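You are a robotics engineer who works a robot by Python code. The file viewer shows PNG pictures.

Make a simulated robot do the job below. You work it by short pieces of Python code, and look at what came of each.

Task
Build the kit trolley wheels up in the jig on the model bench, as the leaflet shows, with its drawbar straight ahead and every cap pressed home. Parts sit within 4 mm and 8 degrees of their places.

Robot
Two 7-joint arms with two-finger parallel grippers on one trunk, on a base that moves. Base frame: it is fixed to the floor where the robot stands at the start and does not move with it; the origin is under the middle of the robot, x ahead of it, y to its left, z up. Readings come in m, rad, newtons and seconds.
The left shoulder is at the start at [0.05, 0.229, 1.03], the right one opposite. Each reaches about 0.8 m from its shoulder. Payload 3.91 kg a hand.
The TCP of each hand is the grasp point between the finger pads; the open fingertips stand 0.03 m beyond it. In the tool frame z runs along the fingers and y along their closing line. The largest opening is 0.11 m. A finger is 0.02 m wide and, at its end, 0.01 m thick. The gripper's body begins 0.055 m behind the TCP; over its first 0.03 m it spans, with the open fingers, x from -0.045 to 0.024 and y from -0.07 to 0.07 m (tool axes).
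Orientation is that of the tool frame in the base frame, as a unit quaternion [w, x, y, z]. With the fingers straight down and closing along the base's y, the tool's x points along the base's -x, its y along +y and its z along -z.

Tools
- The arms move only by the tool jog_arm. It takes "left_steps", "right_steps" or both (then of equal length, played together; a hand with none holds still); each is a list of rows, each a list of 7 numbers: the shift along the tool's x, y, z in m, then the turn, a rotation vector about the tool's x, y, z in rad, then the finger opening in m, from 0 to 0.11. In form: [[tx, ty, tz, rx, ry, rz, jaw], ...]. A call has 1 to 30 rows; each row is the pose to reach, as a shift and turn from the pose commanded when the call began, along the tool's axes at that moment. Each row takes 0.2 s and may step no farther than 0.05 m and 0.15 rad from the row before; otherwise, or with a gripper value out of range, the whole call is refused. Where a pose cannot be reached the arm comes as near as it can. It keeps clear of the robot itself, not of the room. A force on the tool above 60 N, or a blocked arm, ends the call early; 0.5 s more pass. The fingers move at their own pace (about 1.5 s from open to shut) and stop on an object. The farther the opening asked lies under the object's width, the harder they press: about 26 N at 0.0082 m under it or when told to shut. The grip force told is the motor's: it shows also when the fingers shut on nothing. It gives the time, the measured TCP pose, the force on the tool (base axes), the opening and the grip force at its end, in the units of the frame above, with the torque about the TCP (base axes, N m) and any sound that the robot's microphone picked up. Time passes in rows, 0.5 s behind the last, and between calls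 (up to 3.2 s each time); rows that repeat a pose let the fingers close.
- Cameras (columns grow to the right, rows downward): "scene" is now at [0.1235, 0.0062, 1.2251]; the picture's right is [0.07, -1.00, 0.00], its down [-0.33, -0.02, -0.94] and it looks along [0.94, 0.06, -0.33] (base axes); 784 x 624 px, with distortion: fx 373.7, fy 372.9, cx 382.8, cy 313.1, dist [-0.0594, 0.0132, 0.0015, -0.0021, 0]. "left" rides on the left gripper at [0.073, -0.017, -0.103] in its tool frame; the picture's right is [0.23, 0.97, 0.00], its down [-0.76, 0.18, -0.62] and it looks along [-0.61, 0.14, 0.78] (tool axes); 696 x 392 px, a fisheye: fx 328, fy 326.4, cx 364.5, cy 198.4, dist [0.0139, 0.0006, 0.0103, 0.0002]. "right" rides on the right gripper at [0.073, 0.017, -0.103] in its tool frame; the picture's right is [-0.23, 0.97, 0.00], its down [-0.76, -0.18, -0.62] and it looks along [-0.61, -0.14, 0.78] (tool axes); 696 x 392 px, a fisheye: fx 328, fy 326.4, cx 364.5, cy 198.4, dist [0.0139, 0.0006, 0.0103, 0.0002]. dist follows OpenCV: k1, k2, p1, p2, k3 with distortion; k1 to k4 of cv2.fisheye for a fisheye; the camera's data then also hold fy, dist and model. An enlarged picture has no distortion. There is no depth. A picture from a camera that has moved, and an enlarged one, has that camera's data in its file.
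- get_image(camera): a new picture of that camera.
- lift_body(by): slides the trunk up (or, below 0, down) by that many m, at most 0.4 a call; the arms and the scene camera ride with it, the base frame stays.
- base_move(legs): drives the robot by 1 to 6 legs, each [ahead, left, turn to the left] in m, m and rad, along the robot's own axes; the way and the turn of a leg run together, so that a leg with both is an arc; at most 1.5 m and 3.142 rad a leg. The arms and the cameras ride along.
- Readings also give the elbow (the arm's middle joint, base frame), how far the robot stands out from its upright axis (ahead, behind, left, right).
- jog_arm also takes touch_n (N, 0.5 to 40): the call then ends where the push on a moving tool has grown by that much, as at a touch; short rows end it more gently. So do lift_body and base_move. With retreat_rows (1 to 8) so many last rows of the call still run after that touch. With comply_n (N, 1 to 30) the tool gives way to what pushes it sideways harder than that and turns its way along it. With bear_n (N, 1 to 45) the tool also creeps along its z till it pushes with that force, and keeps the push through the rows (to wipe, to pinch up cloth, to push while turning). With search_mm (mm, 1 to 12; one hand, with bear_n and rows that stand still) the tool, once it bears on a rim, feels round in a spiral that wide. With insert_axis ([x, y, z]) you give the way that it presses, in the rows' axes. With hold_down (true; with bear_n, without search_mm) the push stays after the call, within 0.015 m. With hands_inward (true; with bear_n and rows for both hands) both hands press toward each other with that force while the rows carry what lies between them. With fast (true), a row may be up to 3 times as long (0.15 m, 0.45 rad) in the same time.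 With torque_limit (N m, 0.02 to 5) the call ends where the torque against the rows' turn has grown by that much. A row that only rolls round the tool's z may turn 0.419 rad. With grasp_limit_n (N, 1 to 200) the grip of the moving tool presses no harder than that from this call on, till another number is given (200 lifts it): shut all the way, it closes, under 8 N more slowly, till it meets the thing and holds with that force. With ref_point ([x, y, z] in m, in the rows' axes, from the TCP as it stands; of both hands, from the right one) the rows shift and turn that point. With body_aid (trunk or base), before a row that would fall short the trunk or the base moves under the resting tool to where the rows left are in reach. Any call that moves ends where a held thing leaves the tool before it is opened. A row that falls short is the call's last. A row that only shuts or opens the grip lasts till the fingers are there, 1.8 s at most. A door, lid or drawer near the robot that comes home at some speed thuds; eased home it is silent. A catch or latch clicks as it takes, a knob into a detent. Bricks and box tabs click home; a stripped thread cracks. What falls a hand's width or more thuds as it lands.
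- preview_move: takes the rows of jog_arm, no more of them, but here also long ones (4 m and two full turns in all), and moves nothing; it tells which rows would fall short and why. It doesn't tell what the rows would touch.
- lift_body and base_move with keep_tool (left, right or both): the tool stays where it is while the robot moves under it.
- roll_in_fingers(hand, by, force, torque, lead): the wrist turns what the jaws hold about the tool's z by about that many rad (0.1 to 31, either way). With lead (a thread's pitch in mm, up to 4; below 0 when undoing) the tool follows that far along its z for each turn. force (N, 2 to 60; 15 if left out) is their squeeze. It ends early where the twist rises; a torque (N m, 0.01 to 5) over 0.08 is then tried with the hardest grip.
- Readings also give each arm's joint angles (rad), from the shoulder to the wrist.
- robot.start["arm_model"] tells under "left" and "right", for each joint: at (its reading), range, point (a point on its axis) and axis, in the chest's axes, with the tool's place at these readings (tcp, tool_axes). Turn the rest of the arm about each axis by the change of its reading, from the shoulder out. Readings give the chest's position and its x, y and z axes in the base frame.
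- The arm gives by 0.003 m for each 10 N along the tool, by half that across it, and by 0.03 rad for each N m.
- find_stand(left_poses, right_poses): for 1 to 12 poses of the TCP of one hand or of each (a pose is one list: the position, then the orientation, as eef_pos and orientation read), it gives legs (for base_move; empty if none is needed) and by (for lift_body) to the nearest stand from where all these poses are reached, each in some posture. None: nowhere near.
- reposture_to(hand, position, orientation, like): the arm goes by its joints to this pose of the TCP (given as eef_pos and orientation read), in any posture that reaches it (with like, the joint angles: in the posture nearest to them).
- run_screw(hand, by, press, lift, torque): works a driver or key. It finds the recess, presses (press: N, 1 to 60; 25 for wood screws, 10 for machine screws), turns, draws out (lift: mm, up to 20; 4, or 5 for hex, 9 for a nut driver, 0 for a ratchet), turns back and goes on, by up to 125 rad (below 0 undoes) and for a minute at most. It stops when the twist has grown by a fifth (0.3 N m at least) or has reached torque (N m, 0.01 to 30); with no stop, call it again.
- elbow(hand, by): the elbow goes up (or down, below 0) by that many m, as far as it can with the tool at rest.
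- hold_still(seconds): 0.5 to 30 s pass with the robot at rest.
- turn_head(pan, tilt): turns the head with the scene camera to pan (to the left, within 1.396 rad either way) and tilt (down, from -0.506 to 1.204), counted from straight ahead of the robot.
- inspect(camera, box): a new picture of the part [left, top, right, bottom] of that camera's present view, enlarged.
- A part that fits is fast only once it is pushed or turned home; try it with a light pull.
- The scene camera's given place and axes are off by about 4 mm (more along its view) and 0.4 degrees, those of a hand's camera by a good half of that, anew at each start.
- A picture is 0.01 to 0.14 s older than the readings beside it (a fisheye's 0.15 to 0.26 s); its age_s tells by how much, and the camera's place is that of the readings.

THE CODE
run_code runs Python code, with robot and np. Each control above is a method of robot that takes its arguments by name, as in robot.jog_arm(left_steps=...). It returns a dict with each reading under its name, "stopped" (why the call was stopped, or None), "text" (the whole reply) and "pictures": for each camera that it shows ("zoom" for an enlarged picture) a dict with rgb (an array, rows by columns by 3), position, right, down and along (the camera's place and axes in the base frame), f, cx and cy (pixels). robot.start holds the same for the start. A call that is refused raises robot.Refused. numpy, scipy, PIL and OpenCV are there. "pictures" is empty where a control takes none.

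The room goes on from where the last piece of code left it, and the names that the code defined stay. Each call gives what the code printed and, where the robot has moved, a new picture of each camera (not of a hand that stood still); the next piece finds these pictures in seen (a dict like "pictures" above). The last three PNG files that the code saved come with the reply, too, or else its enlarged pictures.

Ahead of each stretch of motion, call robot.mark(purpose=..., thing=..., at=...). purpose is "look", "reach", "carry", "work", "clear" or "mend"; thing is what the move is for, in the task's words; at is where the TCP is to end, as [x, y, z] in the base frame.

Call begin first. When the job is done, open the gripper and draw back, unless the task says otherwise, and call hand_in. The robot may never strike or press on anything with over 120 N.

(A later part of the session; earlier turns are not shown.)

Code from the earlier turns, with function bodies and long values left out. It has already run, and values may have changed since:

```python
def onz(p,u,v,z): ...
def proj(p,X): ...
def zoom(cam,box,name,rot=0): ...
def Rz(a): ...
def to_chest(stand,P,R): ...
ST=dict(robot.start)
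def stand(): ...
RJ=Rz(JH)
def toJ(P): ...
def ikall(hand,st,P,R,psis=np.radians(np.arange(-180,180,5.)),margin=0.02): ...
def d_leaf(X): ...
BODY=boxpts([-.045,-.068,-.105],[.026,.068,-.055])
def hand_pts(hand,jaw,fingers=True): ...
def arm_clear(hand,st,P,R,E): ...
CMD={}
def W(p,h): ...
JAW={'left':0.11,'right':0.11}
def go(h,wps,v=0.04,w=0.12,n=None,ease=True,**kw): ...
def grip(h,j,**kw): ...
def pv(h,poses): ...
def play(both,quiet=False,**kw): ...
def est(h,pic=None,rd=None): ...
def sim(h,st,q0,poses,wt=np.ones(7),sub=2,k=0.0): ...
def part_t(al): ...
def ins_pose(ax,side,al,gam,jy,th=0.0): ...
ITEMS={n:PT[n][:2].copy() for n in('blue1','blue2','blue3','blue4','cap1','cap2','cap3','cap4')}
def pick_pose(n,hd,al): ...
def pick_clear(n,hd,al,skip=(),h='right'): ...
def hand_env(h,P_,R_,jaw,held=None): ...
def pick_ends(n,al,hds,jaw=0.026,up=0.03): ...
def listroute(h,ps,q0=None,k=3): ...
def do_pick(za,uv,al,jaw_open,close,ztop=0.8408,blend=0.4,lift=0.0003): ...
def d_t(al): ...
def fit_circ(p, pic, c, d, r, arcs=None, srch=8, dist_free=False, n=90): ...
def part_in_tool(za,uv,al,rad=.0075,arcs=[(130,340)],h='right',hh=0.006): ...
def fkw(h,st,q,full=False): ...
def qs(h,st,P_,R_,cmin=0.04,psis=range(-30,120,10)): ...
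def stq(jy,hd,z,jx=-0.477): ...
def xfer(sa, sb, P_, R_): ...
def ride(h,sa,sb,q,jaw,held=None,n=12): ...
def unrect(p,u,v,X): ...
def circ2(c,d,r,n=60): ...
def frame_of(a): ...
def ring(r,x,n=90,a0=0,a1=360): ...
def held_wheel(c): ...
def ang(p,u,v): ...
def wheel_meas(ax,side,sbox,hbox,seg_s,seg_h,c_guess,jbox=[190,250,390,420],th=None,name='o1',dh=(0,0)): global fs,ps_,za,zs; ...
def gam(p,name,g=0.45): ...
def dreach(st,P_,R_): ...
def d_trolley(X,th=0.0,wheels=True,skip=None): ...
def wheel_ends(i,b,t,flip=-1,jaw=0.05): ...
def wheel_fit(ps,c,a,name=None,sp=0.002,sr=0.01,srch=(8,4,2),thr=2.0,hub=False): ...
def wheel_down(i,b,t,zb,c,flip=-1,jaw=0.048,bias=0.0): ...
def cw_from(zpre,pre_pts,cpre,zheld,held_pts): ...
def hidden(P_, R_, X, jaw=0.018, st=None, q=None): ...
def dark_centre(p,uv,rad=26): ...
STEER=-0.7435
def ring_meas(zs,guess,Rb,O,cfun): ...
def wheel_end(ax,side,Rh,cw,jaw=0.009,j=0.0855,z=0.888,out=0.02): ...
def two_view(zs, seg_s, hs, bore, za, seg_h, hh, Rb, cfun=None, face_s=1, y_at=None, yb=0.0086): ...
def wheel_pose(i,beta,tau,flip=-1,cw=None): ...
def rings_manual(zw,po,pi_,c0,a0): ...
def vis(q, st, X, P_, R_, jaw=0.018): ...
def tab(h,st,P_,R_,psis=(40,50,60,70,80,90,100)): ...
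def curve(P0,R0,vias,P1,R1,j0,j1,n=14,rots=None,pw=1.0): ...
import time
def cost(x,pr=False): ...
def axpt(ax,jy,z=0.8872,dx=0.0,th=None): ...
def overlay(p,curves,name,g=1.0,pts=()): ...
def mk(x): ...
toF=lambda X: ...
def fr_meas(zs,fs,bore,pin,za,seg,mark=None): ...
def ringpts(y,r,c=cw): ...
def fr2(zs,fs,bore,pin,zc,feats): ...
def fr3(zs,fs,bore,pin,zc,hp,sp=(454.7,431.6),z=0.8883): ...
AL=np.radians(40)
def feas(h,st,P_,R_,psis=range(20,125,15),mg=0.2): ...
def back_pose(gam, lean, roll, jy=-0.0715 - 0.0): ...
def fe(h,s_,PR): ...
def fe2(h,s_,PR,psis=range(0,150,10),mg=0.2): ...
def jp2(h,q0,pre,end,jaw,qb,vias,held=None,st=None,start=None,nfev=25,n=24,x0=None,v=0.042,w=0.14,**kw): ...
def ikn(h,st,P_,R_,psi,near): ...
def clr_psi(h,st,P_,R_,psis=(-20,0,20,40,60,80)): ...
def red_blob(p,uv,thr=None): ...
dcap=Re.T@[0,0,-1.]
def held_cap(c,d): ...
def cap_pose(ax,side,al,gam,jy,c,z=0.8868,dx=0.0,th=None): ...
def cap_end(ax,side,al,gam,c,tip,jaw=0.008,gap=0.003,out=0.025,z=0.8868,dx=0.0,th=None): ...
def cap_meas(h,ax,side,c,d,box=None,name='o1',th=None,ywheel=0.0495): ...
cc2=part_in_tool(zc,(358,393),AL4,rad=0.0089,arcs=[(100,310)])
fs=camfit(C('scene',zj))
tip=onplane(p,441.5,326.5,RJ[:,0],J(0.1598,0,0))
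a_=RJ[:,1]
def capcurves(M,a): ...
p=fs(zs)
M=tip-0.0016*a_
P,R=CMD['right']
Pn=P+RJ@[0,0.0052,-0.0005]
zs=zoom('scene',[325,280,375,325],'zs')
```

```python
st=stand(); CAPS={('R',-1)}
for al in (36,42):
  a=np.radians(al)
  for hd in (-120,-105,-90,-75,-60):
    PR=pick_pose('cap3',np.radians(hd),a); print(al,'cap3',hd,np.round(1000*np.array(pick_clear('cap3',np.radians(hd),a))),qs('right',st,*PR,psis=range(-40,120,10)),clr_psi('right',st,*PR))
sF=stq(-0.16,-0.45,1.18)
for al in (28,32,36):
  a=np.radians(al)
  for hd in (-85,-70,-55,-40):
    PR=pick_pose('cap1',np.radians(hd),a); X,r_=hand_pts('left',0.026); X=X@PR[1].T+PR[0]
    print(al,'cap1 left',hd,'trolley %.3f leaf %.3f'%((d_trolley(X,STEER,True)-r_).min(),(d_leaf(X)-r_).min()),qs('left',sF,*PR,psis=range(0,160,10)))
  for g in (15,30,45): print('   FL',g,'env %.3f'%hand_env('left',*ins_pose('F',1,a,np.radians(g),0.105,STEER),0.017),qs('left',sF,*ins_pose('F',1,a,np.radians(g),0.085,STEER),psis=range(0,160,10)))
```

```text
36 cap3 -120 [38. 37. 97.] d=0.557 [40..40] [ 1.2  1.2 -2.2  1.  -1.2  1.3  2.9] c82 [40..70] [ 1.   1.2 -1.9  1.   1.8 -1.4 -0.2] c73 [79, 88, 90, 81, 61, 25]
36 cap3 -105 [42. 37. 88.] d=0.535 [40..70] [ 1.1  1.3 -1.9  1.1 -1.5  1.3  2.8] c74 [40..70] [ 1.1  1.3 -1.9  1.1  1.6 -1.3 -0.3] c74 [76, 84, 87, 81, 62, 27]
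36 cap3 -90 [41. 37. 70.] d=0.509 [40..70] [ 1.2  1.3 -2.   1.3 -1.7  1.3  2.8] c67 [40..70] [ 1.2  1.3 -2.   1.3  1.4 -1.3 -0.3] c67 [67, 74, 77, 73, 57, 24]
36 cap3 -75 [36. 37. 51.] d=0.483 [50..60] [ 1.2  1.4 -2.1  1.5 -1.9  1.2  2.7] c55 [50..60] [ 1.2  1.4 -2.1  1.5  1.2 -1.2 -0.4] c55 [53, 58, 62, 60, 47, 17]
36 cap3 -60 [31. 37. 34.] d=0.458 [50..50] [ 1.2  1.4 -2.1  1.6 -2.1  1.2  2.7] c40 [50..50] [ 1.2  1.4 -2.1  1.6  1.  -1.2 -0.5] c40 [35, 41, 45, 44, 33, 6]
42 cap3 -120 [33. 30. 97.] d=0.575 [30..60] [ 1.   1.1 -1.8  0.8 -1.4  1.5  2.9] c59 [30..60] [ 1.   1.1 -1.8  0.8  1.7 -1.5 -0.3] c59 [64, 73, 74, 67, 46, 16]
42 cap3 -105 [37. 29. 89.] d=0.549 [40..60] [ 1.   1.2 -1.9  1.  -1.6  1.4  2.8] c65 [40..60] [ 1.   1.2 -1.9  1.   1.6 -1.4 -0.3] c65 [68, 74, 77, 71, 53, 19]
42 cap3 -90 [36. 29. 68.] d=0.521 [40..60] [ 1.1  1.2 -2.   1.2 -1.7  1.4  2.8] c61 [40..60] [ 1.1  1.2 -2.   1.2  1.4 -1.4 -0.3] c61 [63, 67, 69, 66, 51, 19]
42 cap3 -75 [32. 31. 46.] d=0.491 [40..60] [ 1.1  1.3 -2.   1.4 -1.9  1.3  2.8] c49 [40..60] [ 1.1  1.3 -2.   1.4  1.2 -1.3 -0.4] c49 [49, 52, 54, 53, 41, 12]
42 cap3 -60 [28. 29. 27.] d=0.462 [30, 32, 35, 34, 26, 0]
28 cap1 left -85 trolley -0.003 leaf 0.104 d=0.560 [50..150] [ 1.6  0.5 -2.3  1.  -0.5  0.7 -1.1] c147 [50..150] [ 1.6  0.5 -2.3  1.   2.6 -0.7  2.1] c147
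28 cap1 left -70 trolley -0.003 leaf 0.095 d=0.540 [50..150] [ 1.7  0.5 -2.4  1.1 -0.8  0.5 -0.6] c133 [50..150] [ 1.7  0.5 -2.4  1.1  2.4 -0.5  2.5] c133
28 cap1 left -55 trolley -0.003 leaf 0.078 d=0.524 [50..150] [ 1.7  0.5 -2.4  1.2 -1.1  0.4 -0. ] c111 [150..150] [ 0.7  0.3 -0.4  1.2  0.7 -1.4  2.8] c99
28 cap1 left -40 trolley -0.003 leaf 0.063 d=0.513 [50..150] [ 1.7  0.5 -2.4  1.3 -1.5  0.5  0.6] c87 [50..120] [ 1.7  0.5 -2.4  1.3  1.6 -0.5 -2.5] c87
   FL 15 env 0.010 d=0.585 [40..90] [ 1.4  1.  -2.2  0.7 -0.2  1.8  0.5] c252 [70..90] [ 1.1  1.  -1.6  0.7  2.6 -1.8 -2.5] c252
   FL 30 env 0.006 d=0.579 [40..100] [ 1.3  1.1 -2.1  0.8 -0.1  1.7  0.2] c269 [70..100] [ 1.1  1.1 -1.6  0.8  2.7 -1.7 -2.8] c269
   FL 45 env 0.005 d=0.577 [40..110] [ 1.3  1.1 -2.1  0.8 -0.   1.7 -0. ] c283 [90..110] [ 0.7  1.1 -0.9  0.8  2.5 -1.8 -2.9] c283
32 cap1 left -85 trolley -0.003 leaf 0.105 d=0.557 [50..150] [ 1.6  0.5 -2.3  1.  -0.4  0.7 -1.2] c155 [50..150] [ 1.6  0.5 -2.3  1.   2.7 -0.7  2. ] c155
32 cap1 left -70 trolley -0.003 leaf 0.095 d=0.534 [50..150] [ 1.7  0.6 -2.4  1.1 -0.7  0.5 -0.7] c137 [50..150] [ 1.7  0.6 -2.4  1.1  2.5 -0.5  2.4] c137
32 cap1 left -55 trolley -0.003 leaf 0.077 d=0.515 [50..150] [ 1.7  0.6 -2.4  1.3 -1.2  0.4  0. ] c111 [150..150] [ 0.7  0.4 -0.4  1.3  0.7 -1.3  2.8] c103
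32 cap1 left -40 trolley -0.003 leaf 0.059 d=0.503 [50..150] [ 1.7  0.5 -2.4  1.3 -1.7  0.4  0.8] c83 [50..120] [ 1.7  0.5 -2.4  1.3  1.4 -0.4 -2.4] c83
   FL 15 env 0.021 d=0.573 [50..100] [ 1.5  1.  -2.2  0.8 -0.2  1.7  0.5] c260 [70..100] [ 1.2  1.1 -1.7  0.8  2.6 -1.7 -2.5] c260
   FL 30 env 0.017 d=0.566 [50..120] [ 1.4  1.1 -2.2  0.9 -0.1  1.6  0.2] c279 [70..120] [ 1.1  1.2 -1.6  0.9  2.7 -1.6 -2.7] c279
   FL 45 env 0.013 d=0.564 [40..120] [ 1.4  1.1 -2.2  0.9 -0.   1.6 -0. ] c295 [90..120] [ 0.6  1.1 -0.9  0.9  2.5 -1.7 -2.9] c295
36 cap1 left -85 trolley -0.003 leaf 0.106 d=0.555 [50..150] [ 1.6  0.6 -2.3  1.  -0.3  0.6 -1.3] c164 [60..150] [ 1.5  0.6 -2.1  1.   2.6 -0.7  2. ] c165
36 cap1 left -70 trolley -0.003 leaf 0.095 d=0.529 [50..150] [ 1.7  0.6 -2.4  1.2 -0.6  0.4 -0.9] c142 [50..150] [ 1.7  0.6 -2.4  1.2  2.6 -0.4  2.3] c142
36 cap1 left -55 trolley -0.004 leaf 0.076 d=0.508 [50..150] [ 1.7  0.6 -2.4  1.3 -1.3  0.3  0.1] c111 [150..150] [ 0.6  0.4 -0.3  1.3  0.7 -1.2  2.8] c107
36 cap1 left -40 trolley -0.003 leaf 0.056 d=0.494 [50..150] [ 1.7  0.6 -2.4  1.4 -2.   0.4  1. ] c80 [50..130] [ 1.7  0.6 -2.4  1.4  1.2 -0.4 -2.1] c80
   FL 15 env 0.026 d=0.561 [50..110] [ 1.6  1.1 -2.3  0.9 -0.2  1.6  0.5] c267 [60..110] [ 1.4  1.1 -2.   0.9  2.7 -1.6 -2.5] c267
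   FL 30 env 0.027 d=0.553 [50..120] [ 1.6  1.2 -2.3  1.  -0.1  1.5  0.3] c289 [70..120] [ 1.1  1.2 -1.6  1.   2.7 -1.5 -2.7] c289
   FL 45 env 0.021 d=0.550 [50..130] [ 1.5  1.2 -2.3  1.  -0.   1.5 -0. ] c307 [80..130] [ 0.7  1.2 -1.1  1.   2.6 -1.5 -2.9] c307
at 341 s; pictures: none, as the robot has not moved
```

```python
P,R=CMD['right']; q0=np.array(ST['right_joint angles']); JAW['right']=0.026
pre=[(P-0.022*R[:,2]-0.004*RJ[:,1],R,0.026,0.02)]
end=pick_ends('cap3',AL,[-88],jaw=0.027,up=0.03)[0]; end=([(end[0][0][0]+[0,0,-0.008],*end[0][0][1:]),end[0][1]],end[1],end[2])
qb=ikn('right',st,*end[0][0][:2],[50,55],np.array([1.15,1.25,-2.0,1.25,1.4,-1.35,-0.3])); print(qb)
t0=time.time()
c3=jp2('right',q0,pre,end,0.027,qb,[[0.85,1.55,-1.8,1.35,0.7,0.2,0.8],[0.95,1.5,-1.85,1.4,1.1,-0.6,0.2]]); print(time.time()-t0)
listroute('right',c3[3],k=2)
```

```text
[ 1.3467  1.3771 -2.1167  1.4179  1.3551 -1.4534 -0.3425]
jroute cost 0.58 env 0.023 arm 0.070 len 0.23 qend [ 0.95  1.4  -1.64  1.42  1.27 -1.53 -0.36]
   ('cap3', -88) score 20.5 n=20 arm=0.056 armend=0.056 env=0.032 err=0.0 jm=0.488 jmend=0.585 dq=0.188 psi=57.342 q=[ 0.874  1.293 -1.665  1.28   1.283 -1.422 -0.362] q4=1.197 q6=1.422
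23.2976016998291
0 [ 1.128 -0.151  0.901] z [-0.11  0.84 -0.53] q [ 0.85  1.41 -1.81  1.2   0.41  0.77  1.18] psi 43 arm 0.072 env 0.010
2 [ 1.133 -0.183  0.893] z [-0.02  0.79 -0.61] q [ 0.83  1.48 -1.81  1.29  0.44  0.63  1.03] psi 41 arm 0.073 env 0.030
4 [ 1.152 -0.2    0.885] z [ 0.17  0.69 -0.71] q [ 0.82  1.54 -1.78  1.41  0.54  0.33  0.8 ] psi 43 arm 0.070 env 0.034
6 [ 1.176 -0.213  0.891] z [ 0.35  0.51 -0.78] q [ 0.84  1.57 -1.73  1.51  0.72 -0.03  0.54] psi 48 arm 0.071 env 0.032
8 [ 1.187 -0.232  0.899] z [ 0.44  0.28 -0.86] q [ 0.88  1.59 -1.67  1.58  0.85 -0.4   0.36] psi 54 arm 0.073 env 0.035
10 [ 1.18  -0.255  0.906] z [ 0.4   0.02 -0.92] q [ 0.92  1.57 -1.62  1.6   1.   -0.75  0.17] psi 59 arm 0.077 env 0.032
12 [ 1.163 -0.279  0.908] z [ 0.29 -0.21 -0.93] q [ 0.95  1.54 -1.6   1.58  1.12 -1.04 -0.  ] psi 62 arm 0.080 env 0.032
14 [ 1.144 -0.304  0.909] z [ 0.17 -0.41 -0.9 ] q [ 0.96  1.49 -1.6   1.53  1.2  -1.28 -0.16] psi 63 arm 0.079 env 0.040
16 [ 1.128 -0.33   0.907] z [ 0.05 -0.59 -0.81] q [ 0.95  1.42 -1.62  1.45  1.26 -1.48 -0.32] psi 62 arm 0.075 env 0.038
18 [ 1.124 -0.338  0.893] z [ 0.02 -0.64 -0.77] q [ 0.93  1.37 -1.64  1.38  1.27 -1.5  -0.36] psi 60 arm 0.068 env 0.027
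19 [ 1.124 -0.338  0.889] z [ 0.02 -0.64 -0.77] q [ 0.92  1.36 -1.65  1.37  1.27 -1.49 -0.36] psi 60 arm 0.067 env 0.024
at 341 s; pictures: none, as the robot has not moved
```

```python
JAW['right']=0.008; ps=c3[3]; P,R=CMD['right']; pv('right',ps)
robot.mark(purpose='clear',thing='rear right cap',at=[float(v) for v in ps[1][0]])
r=play({'right':[(P,R,0.026)]+ps[:2]})
zs=zoom('scene',[325,280,375,325],'zs')
robot.mark(purpose='reach',thing='red cap',at=[float(v) for v in ps[-1][0]])
r=play({'right':ps[2:]})
za=zoom('right',[300,90,440,230],'za'); zs=zoom('scene',[325,280,375,325],'zs2')
```

```text
every row is in reach
right P=[ 1.1325 -0.1701  0.9054] w=0.0261 g=0.1 F=[-0.7, 0.5, -0.5] T=[0.03, -0.01, -0.02] q=[ 0.85  1.45 -1.81  1.21  0.39  0.78  1.17] psi=43 armclr=0.074 zc=1.285 cmd=[ 1.13   -0.1679  0.9056] dP=[ 2.5 -2.2 -0.2] dR=[-0.004  0.001  0.003]
right P=[ 1.1251 -0.3387  0.8876] w=0.0261 g=0.1 F=[0.4, 0.3, 0.0] T=[-0.02, -0.01, -0.01] q=[ 0.94  1.36 -1.67  1.36  1.28 -1.48 -0.36] psi=60 armclr=0.065 zc=1.285 cmd=[ 1.1243 -0.3383  0.889 ] dP=[ 0.8 -0.4 -1.4] dR=[-0.    -0.002  0.   ]
at 346 s; pictures: scene, right, zs.png, za.png, zs2.png
```

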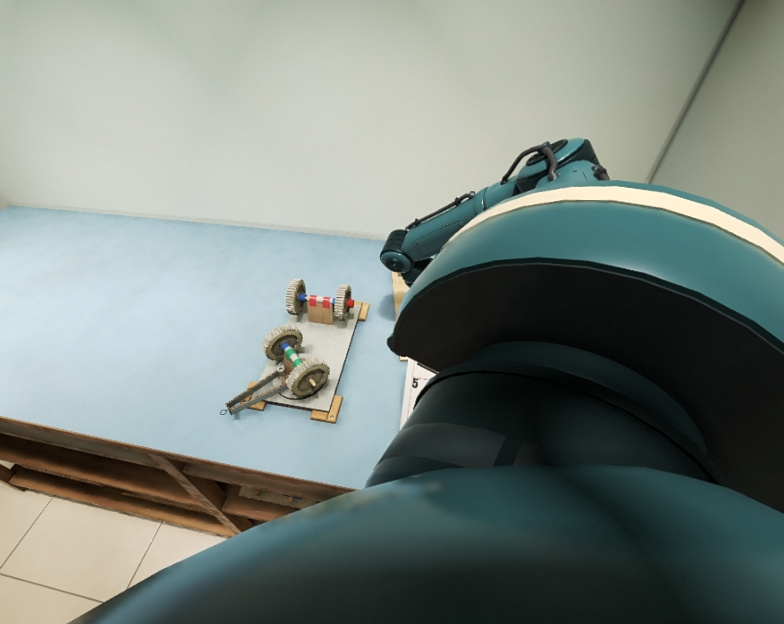

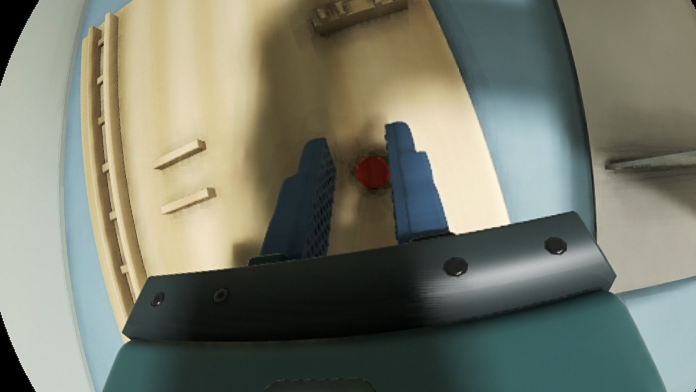

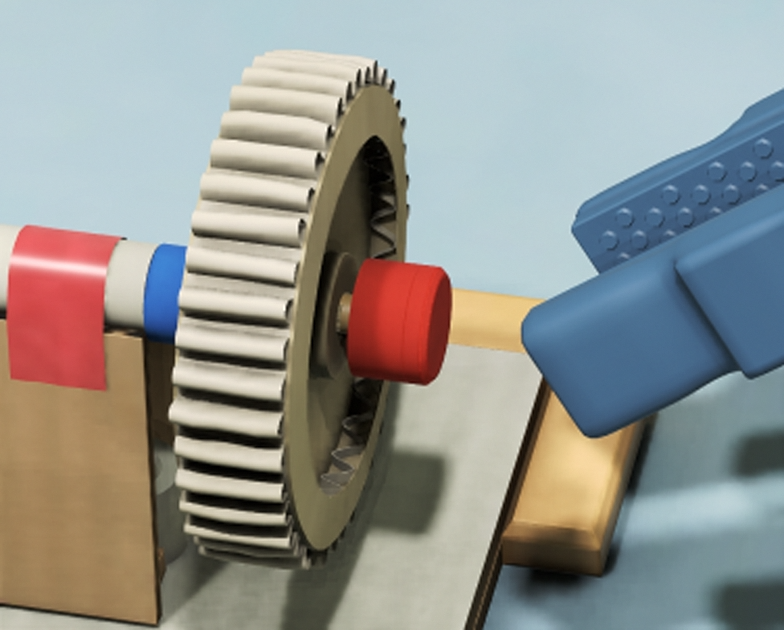

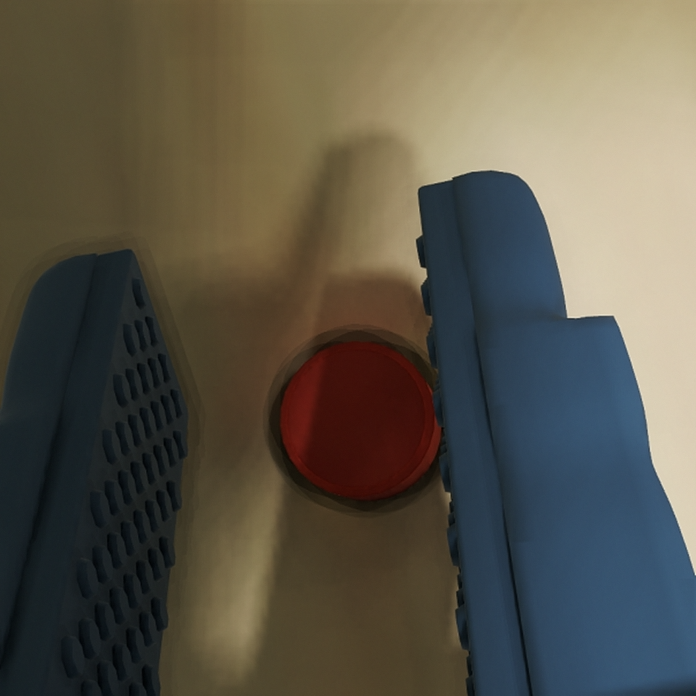

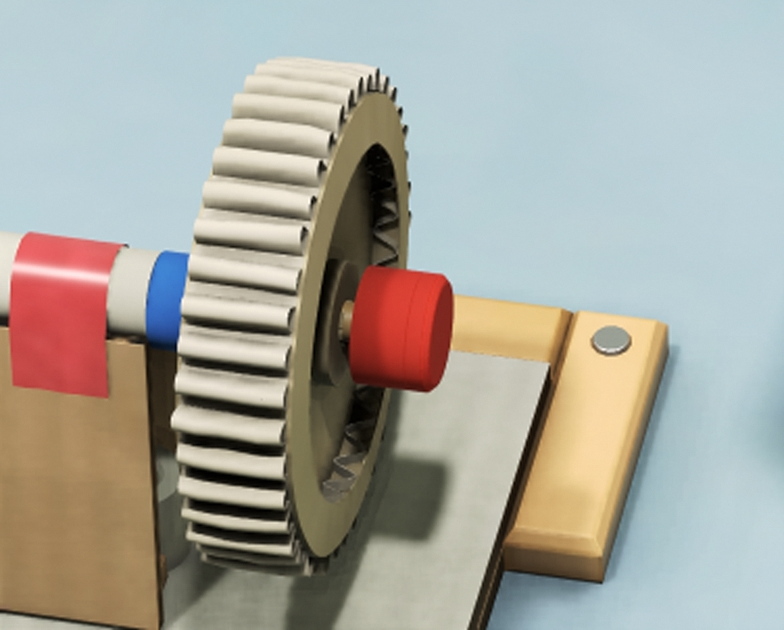

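```python
pw=W(za,'right'); c=onz(pw,357,419,0.8406); cn,rn,e=fit_circ(pw,za,c,np.array([0,0,1.]),0.009,[(110,290)]); uv=proj(pw,cn)[0]; print(c,cn,rn,e,uv)
robot.mark(purpose='reach',thing='red cap',at=[float(v) for v in pick_pose('cap3',np.radians(-88),AL)[0]])
r=do_pick(za,uv,AL,0.027,0.008,ztop=0.8406,lift=0.0)
za=zoom('right',[310,110,410,210],'za')
```

```text
[ 1.1233 -0.349   0.8406] [ 1.1234 -0.349   0.8406] 0.00879909727699544 0.1971472997880378 [356.4873 418.4995]
part [ 1.1234 -0.349   0.8406] move [-0.001   0.0012 -0.0296]
right P=[ 1.1247 -0.3395  0.8579] w=0.0261 g=0.1 F=[0.4, 0.0, 0.3] T=[0.02, -0.01, 0.0] q=[ 0.89  1.29 -1.68  1.27  1.29 -1.41 -0.36] psi=56 armclr=0.055 zc=1.285 cmd=[ 1.1233 -0.3371  0.8594] dP=[ 1.4 -2.4 -1.5] dR=[ 0.002 -0.005  0.001]
at 348 s; pictures: scene, right, za.png
```

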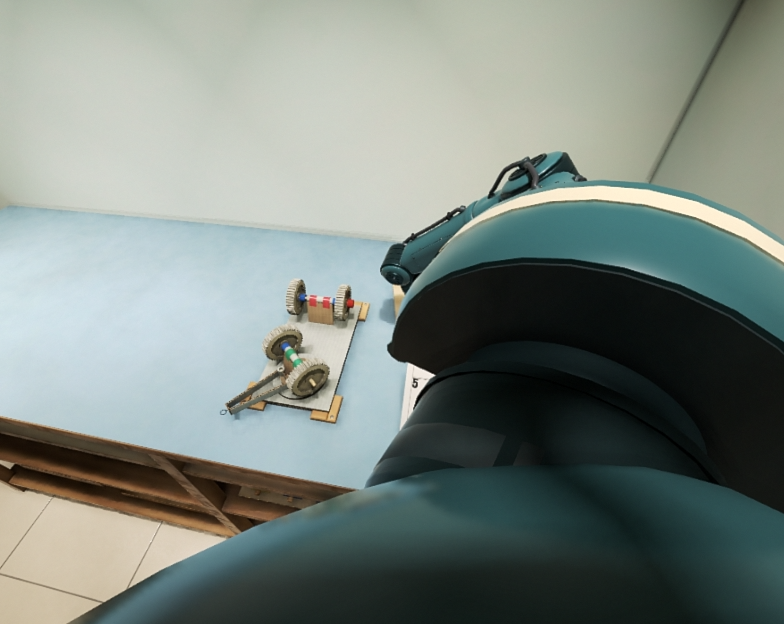

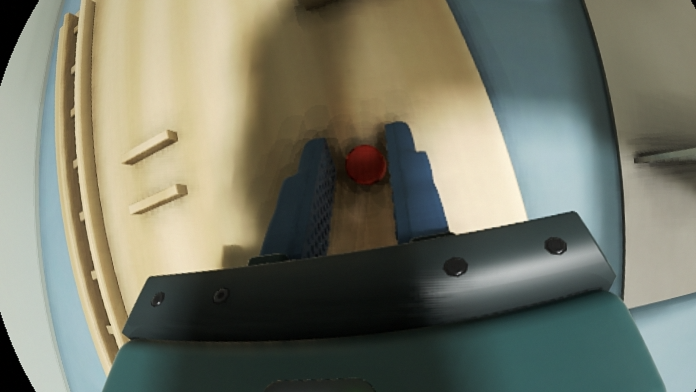

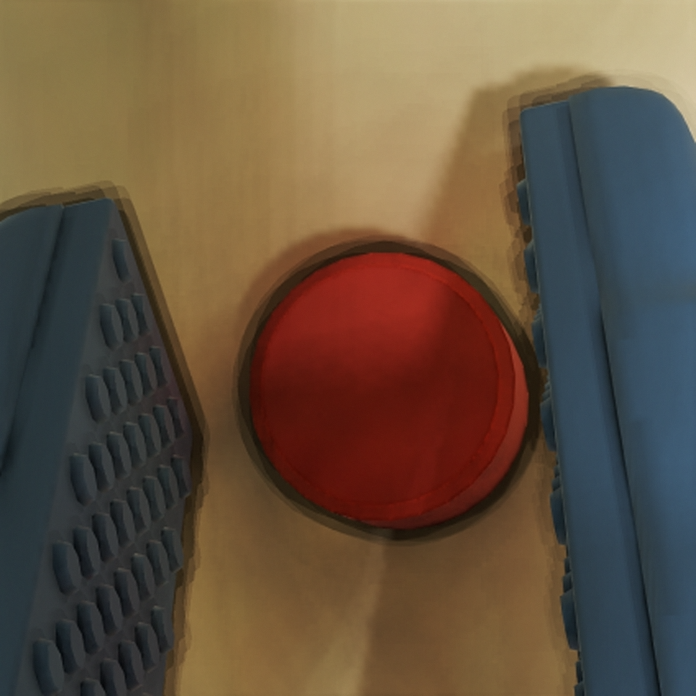

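```python
c_open=part_in_tool(za,(382,384),AL,rad=0.0089,arcs=[(110,310)])
Pe,Re=est('right',za); print('tip corner z',(Pe+Re@[-0.01,0,0.03])[2])
if abs(c_open[1])<0.0025 and abs((c_open-part_t(AL))@np.array([np.cos(AL),0,np.sin(AL)]))<0.002:
    r=grip('right',0.006)
za=zoom('right',[310,110,410,210],'za')
```

```text
face [-0.0036  0.0022  0.021 ] err 0.24 centre [-0.0075  0.0022  0.0256] nominal [-0.0068  0.      0.0262]
tip corner z 0.8284699698401677
right P=[ 1.1247 -0.3395  0.8579] w=0.0170 g=26.0 F=[-0.4, -0.3, 0.7] T=[0.01, -0.02, 0.0] q=[ 0.89  1.29 -1.68  1.27  1.29 -1.41 -0.36] psi=57 armclr=0.055 zc=1.285 cmd=[ 1.1233 -0.3371  0.8594] dP=[ 1.4 -2.4 -1.5] dR=[ 0.002 -0.005  0.001]
at 349 s; pictures: scene, right, za.png
```

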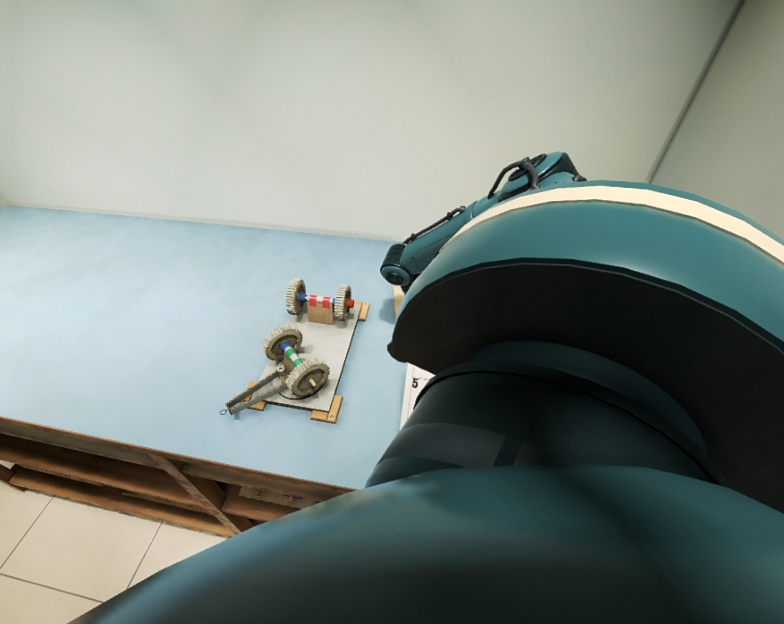

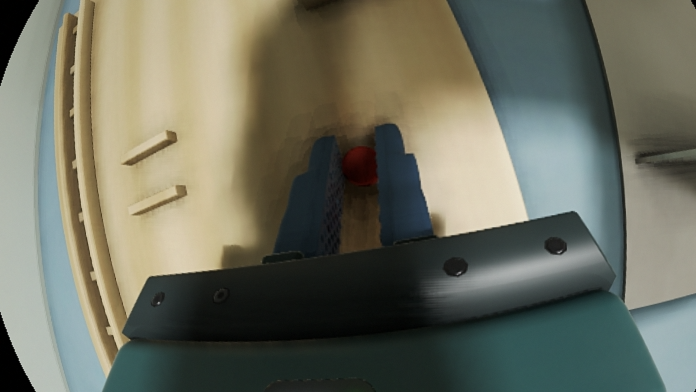

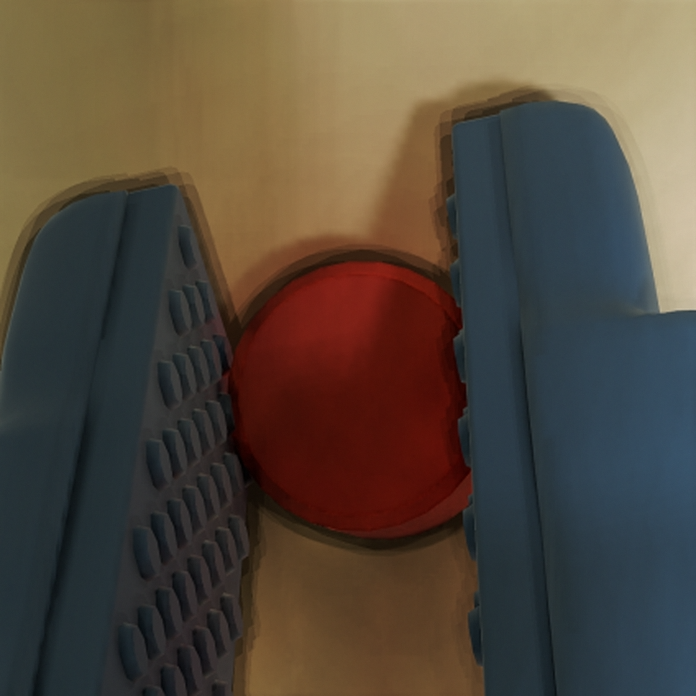

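```python
c3t=part_in_tool(za,(358,395),AL,rad=0.0089,arcs=[(100,310)]); Pe,Re=est('right',za); d3=Re.T@[0,0,-1.]; print(d3,d_t(AL)); ITEMS.pop('cap3')
def body_tr(h,P_,R_,th=None):
    X,r_=hand_pts(h,0.02); nf=len(BODY)+5; X=(X@R_.T+P_)[:nf]; return float((d_trolley(X,STEER if th is None else th,True)-r_[:nf]).min())
for al in (30,34,38):
    print(al,[(hd,round(1000*body_tr('left',*pick_pose('cap1',np.radians(hd),np.radians(al))))) for hd in (-100,-85,-70,-55,-40,-25)],'FL',[(g,round(1000*body_tr('left',*ins_pose('F',1,np.radians(al),np.radians(g),0.075,STEER)))) for g in (-15,0,15,30,45)])
def rng_(h,s_,PR,sg,mg=0.25):
    P_,R_=PR; Q,E,PS,d=ikall(h,s_,np.array(P_),R_,psis=np.radians(range(20,175,10)),margin=mg)
    if not len(Q) or d>0.595: return '%.2f--'%d
    cl=np.array([arm_clear(h,s_,np.array(P_),R_,e) for e in E]); m=(cl>0.045)&(Q[:,5]*sg>0.2)
    return '%.2f[%d..%d]'%(d,np.degrees(PS[m]).min(),np.degrees(PS[m]).max()) if m.any() else '%.2f--'%d
A1=np.radians(34)
for hd in (-0.2,-0.3,-0.4):
  for jy in (-0.14,-0.1,-0.06):
    for z in (1.1,1.16):
        s_=stq(jy,hd,z); print(hd,jy,z,'FR',[rng_('right',s_,cap_pose('F',-1,AL,g,0.085,c3t),-1) for g in (15,30)],'c1',rng_('left',s_,pick_pose('cap1',np.radians(-70),A1),1),'c2',rng_('left',s_,pick_pose('cap2',np.radians(-62),AL),1),'FL',rng_('left',s_,ins_pose('F',1,A1,np.radians(20),0.085,STEER),1),'FL0',rng_('left',s_,ins_pose('F',1,A1,np.radians(20),0.07,0),1))
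```

```text
face [-0.0032  0.0008  0.0198] err 0.26 centre [-0.0071  0.0008  0.0244] nominal [-0.0068  0.      0.0262]
[-0.6415  0.005   0.7671] [-0.6428  0.      0.766 ]
30 [(-100, 20), (-85, 23), (-70, 21), (-55, 9), (-40, 9), (-25, 18)] FL [(-15, -9), (0, 3), (15, 14), (30, 11), (45, 9)]
34 [(-100, 12), (-85, 13), (-70, 12), (-55, 0), (-40, 3), (-25, 18)] FL [(-15, -9), (0, 2), (15, 15), (30, 22), (45, 17)]
38 [(-100, 6), (-85, 2), (-70, 4), (-55, -6), (-40, 0), (-25, 18)] FL [(-15, -7), (0, 3), (15, 17), (30, 31), (45, 24)]
-0.2 -0.14 1.1 FR ['0.35[40..170]', '0.35[50..170]'] c1 0.57[50..170] c2 0.55[50..170] FL 0.58[59..80] FL0 0.41[29..150]
-0.2 -0.14 1.16 FR ['0.36[50..170]', '0.37[59..170]'] c1 0.59[50..170] c2 0.57[50..170] FL 0.59[50..80] FL0 0.43[70..160]
-0.2 -0.1 1.1 FR ['0.32[50..170]', '0.32[40..170]'] c1 0.59[50..170] c2 0.57[50..160] FL 0.57[59..100] FL0 0.40[40..160]
-0.2 -0.1 1.16 FR ['0.34[59..170]', '0.34[59..170]'] c1 0.60-- c2 0.58[50..160] FL 0.58[50..100] FL0 0.42[70..160]
-0.2 -0.06 1.1 FR ['0.30[50..170]', '0.30[50..170]'] c1 0.60-- c2 0.59[50..140] FL 0.56[59..110] FL0 0.38[40..160]
-0.2 -0.06 1.16 FR ['0.33[59..170]', '0.32[59..170]'] c1 0.61-- c2 0.60-- FL 0.58[50..110] FL0 0.40[70..170]
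-0.3 -0.14 1.1 FR ['0.36[50..160]', '0.36[59..160]'] c1 0.55[59..170] c2 0.53[59..170] FL 0.56[59..90] FL0 0.40[29..150]
-0.3 -0.14 1.16 FR ['0.38[59..170]', '0.38[70..170]'] c1 0.56[59..170] c2 0.54[59..170] FL 0.57[50..90] FL0 0.42[20..150]
-0.3 -0.1 1.1 FR ['0.34[40..170]', '0.34[50..170]'] c1 0.56[50..170] c2 0.55[50..160] FL 0.55[59..100] FL0 0.38[29..150]
-0.3 -0.1 1.16 FR ['0.36[50..170]', '0.36[59..170]'] c1 0.57[50..170] c2 0.56[59..160] FL 0.56[59..110] FL0 0.40[29..160]
-0.3 -0.06 1.1 FR ['0.32[50..170]', '0.32[50..170]'] c1 0.58[50..170] c2 0.56[50..160] FL 0.54[59..110] FL0 0.37[40..160]
-0.3 -0.06 1.16 FR ['0.34[59..170]', '0.34[59..170]'] c1 0.59[50..170] c2 0.58[50..160] FL 0.56[59..119] FL0 0.39[70..160]
-0.4 -0.14 1.1 FR ['0.38[59..150]', '0.38[70..150]'] c1 0.53[59..170] c2 0.51[59..160] FL 0.54[59..90] FL0 0.38[20..150]
-0.4 -0.14 1.16 FR ['0.40[70..160]', '0.40[80..170]'] c1 0.54[59..170] c2 0.52[59..170] FL 0.56[59..100] FL0 0.40[20..150]
-0.4 -0.1 1.1 FR ['0.36[40..160]', '0.36[50..170]'] c1 0.54[59..170] c2 0.52[59..160] FL 0.53[59..100] FL0 0.37[20..150]
-0.4 -0.1 1.16 FR ['0.38[50..170]', '0.38[59..170]'] c1 0.55[59..170] c2 0.54[59..160] FL 0.55[59..110] FL0 0.39[20..160]
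-0.4 -0.06 1.1 FR ['0.34[50..170]', '0.34[40..170]'] c1 0.55[59..170] c2 0.54[50..160] FL 0.53[59..110] FL0 0.35[29..160]
-0.4 -0.06 1.16 FR ['0.36[59..170]', '0.36[59..170]'] c1 0.57[59..170] c2 0.55[59..160] FL 0.54[59..119] FL0 0.37[20..160]
at 349 s; pictures: none, as the robot has not moved
```

```python
sF=stq(-0.07,-0.4,1.135); sFh=(*sF[:3],stand()[3]); st=stand(); H3=held_cap(c3t,d3)
Pq,Rq=cap_pose('F',-1,AL,22,0.0721+0.009+0.05,c3t); Pq=Pq+[0,0,0.035]
Pc_,Rc_=xfer(sF,st,Pq,Rq); print('carry pose here',Pc_,np.round(Rc_[:,2],2),'chest',to_chest(sF,Pq,Rq)[0])
for psi in (60,70,80,90,100,110,120):
    Q,E,PS,d=ikall('right',st,Pc_,Rc_,psis=np.radians([psi]))
    for q_,e_ in zip(Q,E):
        if q_[5]<0: print(psi,np.round(q_,2),'elbow',np.round(e_,2),'ride',np.round(ride('right',st,sFh,q_,0.017,H3,n=20),3),'low',np.round(ride('right',sFh,sF,q_,0.017,H3),3))
ql=np.array(ST['left_joint angles']); print('left ride',ride('left',st,sFh,ql,0.11),ride('left',sFh,sF,ql,0.11),fkw('left',sF,ql,True)[0::2])
```

```text
carry pose here [0.5695 0.0844 1.082 ] [-0.31  0.74 -0.6 ] chest [ 0.3637  0.0809 -0.2034]
60 [ 1.86  0.18 -2.16  2.24  0.31 -0.92  1.4 ] elbow [ 0.87 -0.09  1.36] ride [0.105 0.174] low [0.046 0.132]
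70 [ 1.73  0.26 -2.04  2.24  0.35 -0.97  1.21] elbow [ 0.9  -0.09  1.32] ride [0.105 0.153] low [0.046 0.132]
80 [ 1.58  0.32 -1.92  2.24  0.37 -1.03  1.03] elbow [ 0.91 -0.1   1.28] ride [0.105 0.123] low [0.046 0.132]
90 [ 1.42  0.36 -1.79  2.24  0.38 -1.08  0.86] elbow [ 0.92 -0.11  1.24] ride [0.105 0.085] low [0.046 0.132]
100 [ 1.26  0.39 -1.65  2.24  0.39 -1.14  0.7 ] elbow [ 0.92 -0.13  1.19] ride [0.105 0.041] low [0.046 0.132]
110 [ 1.09  0.39 -1.5   2.24  0.38 -1.2   0.54] elbow [ 0.91 -0.14  1.15] ride [0.105 0.001] low [0.046 0.131]
120 [ 0.93  0.36 -1.36  2.24  0.36 -1.26  0.38] elbow [ 0.9  -0.16  1.11] ride [ 0.105 -0.02 ] low [0.046 0.131]
left ride [0.3085 0.3733] [0.1876 0.3439] (array([ 1.0206, -0.0617,  1.2442]), array([0.8755, 0.1716, 1.3117]))
at 349 s; pictures: none, as the robot has not moved
```

```python
P,R=CMD['right']; q0=np.array(ST['right_joint angles']); JAW['right']=0.006
pre=[(P+[0,0.001,0.015],R,0.006,0.015),(P+[0,0.008,0.045],R,0.006)]
qb=ikn('right',st,Pc_,Rc_,[75],np.array([1.6,0.3,-1.95,2.24,0.37,-1.0,1.1]))
end=([(Pc_,Rc_,0.006)],[],'carry'); t0=time.time()
cC=jp2('right',q0,pre,end,0.006,qb,[[1.3,1.35,-1.7,1.5,1.0,-1.2,0.0],[1.6,0.8,-1.8,1.9,0.6,-1.1,0.6]],held=H3,env0=0.05,arm0=0.07); print(time.time()-t0)
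listroute('right',cC[3],k=3); qe=sim('right',st,q0,cC[3])[-1,:7]; print(ride('right',st,sFh,qe,0.017,H3,n=20)); pv('right',cC[3][:30])
```

```text
jroute cost 2.26 env 0.049 arm 0.069 len 0.94 qend [ 1.13  0.39 -1.54  2.24  0.38 -1.19  0.58]
   carry score 27.1 n=27 arm=0.058 armend=0.069 env=0.049 err=0.0 jm=0.277 jmend=0.277 dq=0.088 psi=108.419 q=[ 1.117  0.388 -1.524  2.237  0.378 -1.194  0.563] q4=1.304 q6=1.194
23.985405206680298
0 [ 1.123 -0.337  0.866] z [ 0.02 -0.64 -0.77] q [ 0.9   1.31 -1.68  1.3   1.28 -1.44 -0.36] psi 58 arm 0.058 env 0.007
3 [ 1.147 -0.287  0.936] z [ 0.14 -0.55 -0.82] q [ 1.05  1.4  -1.59  1.46  1.19 -1.53 -0.21] psi 69 arm 0.084 env 0.065
6 [ 1.153 -0.179  0.984] z [ 0.35 -0.32 -0.88] q [ 1.16  1.33 -1.5   1.58  1.04 -1.52  0.02] psi 80 arm 0.090 env 0.073
9 [ 1.117 -0.071  1.023] z [ 0.49 -0.07 -0.87] q [ 1.23  1.21 -1.45  1.7   0.92 -1.49  0.19] psi 87 arm 0.092 env 0.111
12 [1.049 0.021 1.055] z [ 0.52  0.2  -0.83] q [ 1.27  1.07 -1.42  1.81  0.81 -1.46  0.32] psi 92 arm 0.092 env 0.148
15 [0.955 0.091 1.079] z [ 0.46  0.45 -0.77] q [ 1.28  0.91 -1.4   1.92  0.7  -1.42  0.42] psi 96 arm 0.085 env 0.196
18 [0.843 0.13  1.093] z [ 0.3   0.64 -0.71] q [ 1.26  0.75 -1.41  2.02  0.6  -1.37  0.49] psi 99 arm 0.071 env 0.244
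21 [0.724 0.134 1.094] z [ 0.07  0.75 -0.65] q [ 1.22  0.59 -1.44  2.12  0.5  -1.31  0.54] psi 103 arm 0.065 env 0.280
24 [0.609 0.104 1.086] z [-0.2   0.77 -0.61] q [ 1.15  0.44 -1.49  2.21  0.41 -1.23  0.56] psi 107 arm 0.067 env 0.306
26 [0.569 0.084 1.082] z [-0.31  0.74 -0.6 ] q [ 1.11  0.39 -1.52  2.24  0.38 -1.19  0.56] psi 109 arm 0.069 env 0.312
[0.1047 0.0061]
every row is in reach
at 349 s; pictures: scene
```

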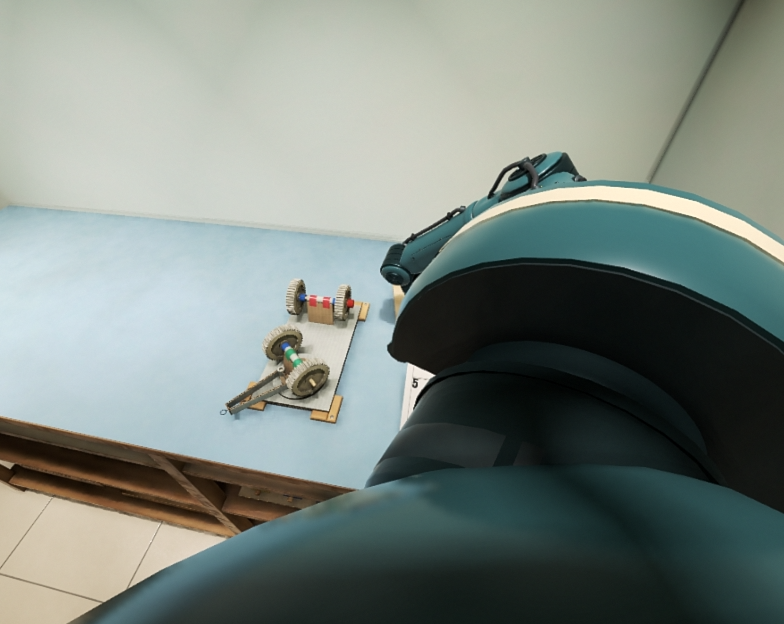

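```python
def arc_stands(sa,sb,n=24):
    th=sb[2]-sa[2]; d=Rz(-sa[2])[:2,:2]@np.array([sb[0]-sa[0],sb[1]-sa[1]])
    V=lambda a: np.eye(2) if abs(a)<1e-6 else np.array([[np.sin(a),-(1-np.cos(a))],[1-np.cos(a),np.sin(a)]])/a
    u=np.linalg.solve(V(th),d); return [(*(np.array(sa[:2])+Rz(sa[2])[:2,:2]@(V(th*t)@u*t)),sa[2]+th*t,sa[3]) for t in np.linspace(0,1,n)]
def ride2(h,sa,sb,q,jaw,held=None):
    o=[]
    for s in arc_stands(sa,sb):
        P_,R_,E=fkw(h,s,q,True); o.append((hand_env(h,P_,R_,jaw,held),arm_clear(h,s,P_,R_,E),-0.167-0.295-toJ([s[0],s[1],0])[0]))
    return np.round(np.min(o,0),3)
print('old',ride2('right',st,sFh,qe,0.017,H3))
Pc2=Pc_+[0,0,0.06]; qb=ikn('right',st,Pc2,Rc_,[85],np.array([1.6,0.3,-1.95,2.24,0.37,-1.0,1.1]))
end=([(Pc2,Rc_,0.006)],[],'carry')
cC=jp2('right',q0,pre,end,0.006,qb,[[1.3,1.35,-1.7,1.5,1.0,-1.2,0.0],[1.6,0.8,-1.8,1.9,0.6,-1.1,0.6]],held=H3,env0=0.05,arm0=0.09)
listroute('right',cC[3],k=4); qe=sim('right',st,q0,cC[3])[-1,:7]; print(ride2('right',st,sFh,qe,0.017,H3),ride2('left',st,sFh,ql,0.11),fkw('right',sF,qe,True)[0::2]); pv('right',cC[3][:30]); print(len(cC[3]))
```

```text
old [0.105 0.017 0.013]
jroute cost 2.20 env 0.049 arm 0.071 len 0.94 qend [ 1.26  0.36 -1.43  2.28  0.57 -1.28  0.57]
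   carry score 27.1 n=27 arm=0.058 armend=0.102 env=0.047 err=0.0 jm=0.231 jmend=0.231 dq=0.075 psi=106.5 q=[ 1.245  0.361 -1.418  2.282  0.566 -1.289  0.561] q4=1.304 q6=1.289
0 [ 1.123 -0.337  0.866] z [ 0.02 -0.64 -0.77] q [ 0.9   1.31 -1.68  1.3   1.28 -1.44 -0.36] psi 58 arm 0.058 env 0.007
4 [ 1.15  -0.244  0.948] z [ 0.23 -0.43 -0.87] q [ 1.08  1.39 -1.56  1.52  1.14 -1.49 -0.15] psi 73 arm 0.085 env 0.076
8 [ 1.13  -0.102  1.018] z [ 0.44 -0.08 -0.89] q [ 1.21  1.3  -1.45  1.71  0.98 -1.44  0.08] psi 85 arm 0.096 env 0.105
12 [1.049 0.019 1.081] z [ 0.5   0.28 -0.82] q [ 1.29  1.14 -1.38  1.88  0.84 -1.42  0.26] psi 93 arm 0.103 env 0.144
16 [0.921 0.1   1.128] z [ 0.39  0.57 -0.72] q [ 1.33  0.93 -1.35  2.03  0.73 -1.39  0.39] psi 98 arm 0.096 env 0.209
20 [0.767 0.128 1.149] z [ 0.13  0.76 -0.64] q [ 1.32  0.69 -1.35  2.16  0.64 -1.36  0.49] psi 101 arm 0.085 env 0.275
24 [0.61  0.101 1.146] z [-0.21  0.77 -0.6 ] q [ 1.27  0.43 -1.4   2.26  0.58 -1.31  0.55] psi 105 arm 0.096 env 0.326
26 [0.569 0.084 1.142] z [-0.31  0.74 -0.6 ] q [ 1.24  0.36 -1.42  2.28  0.57 -1.29  0.56] psi 107 arm 0.102 env 0.337
[0.125 0.048 0.013] [0.309 0.373 0.013] (array([ 0.8576, -0.1439,  0.9916]), array([ 0.6725, -0.5009,  1.0422]))
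every row is in reach
27
at 349 s; pictures: scene
```

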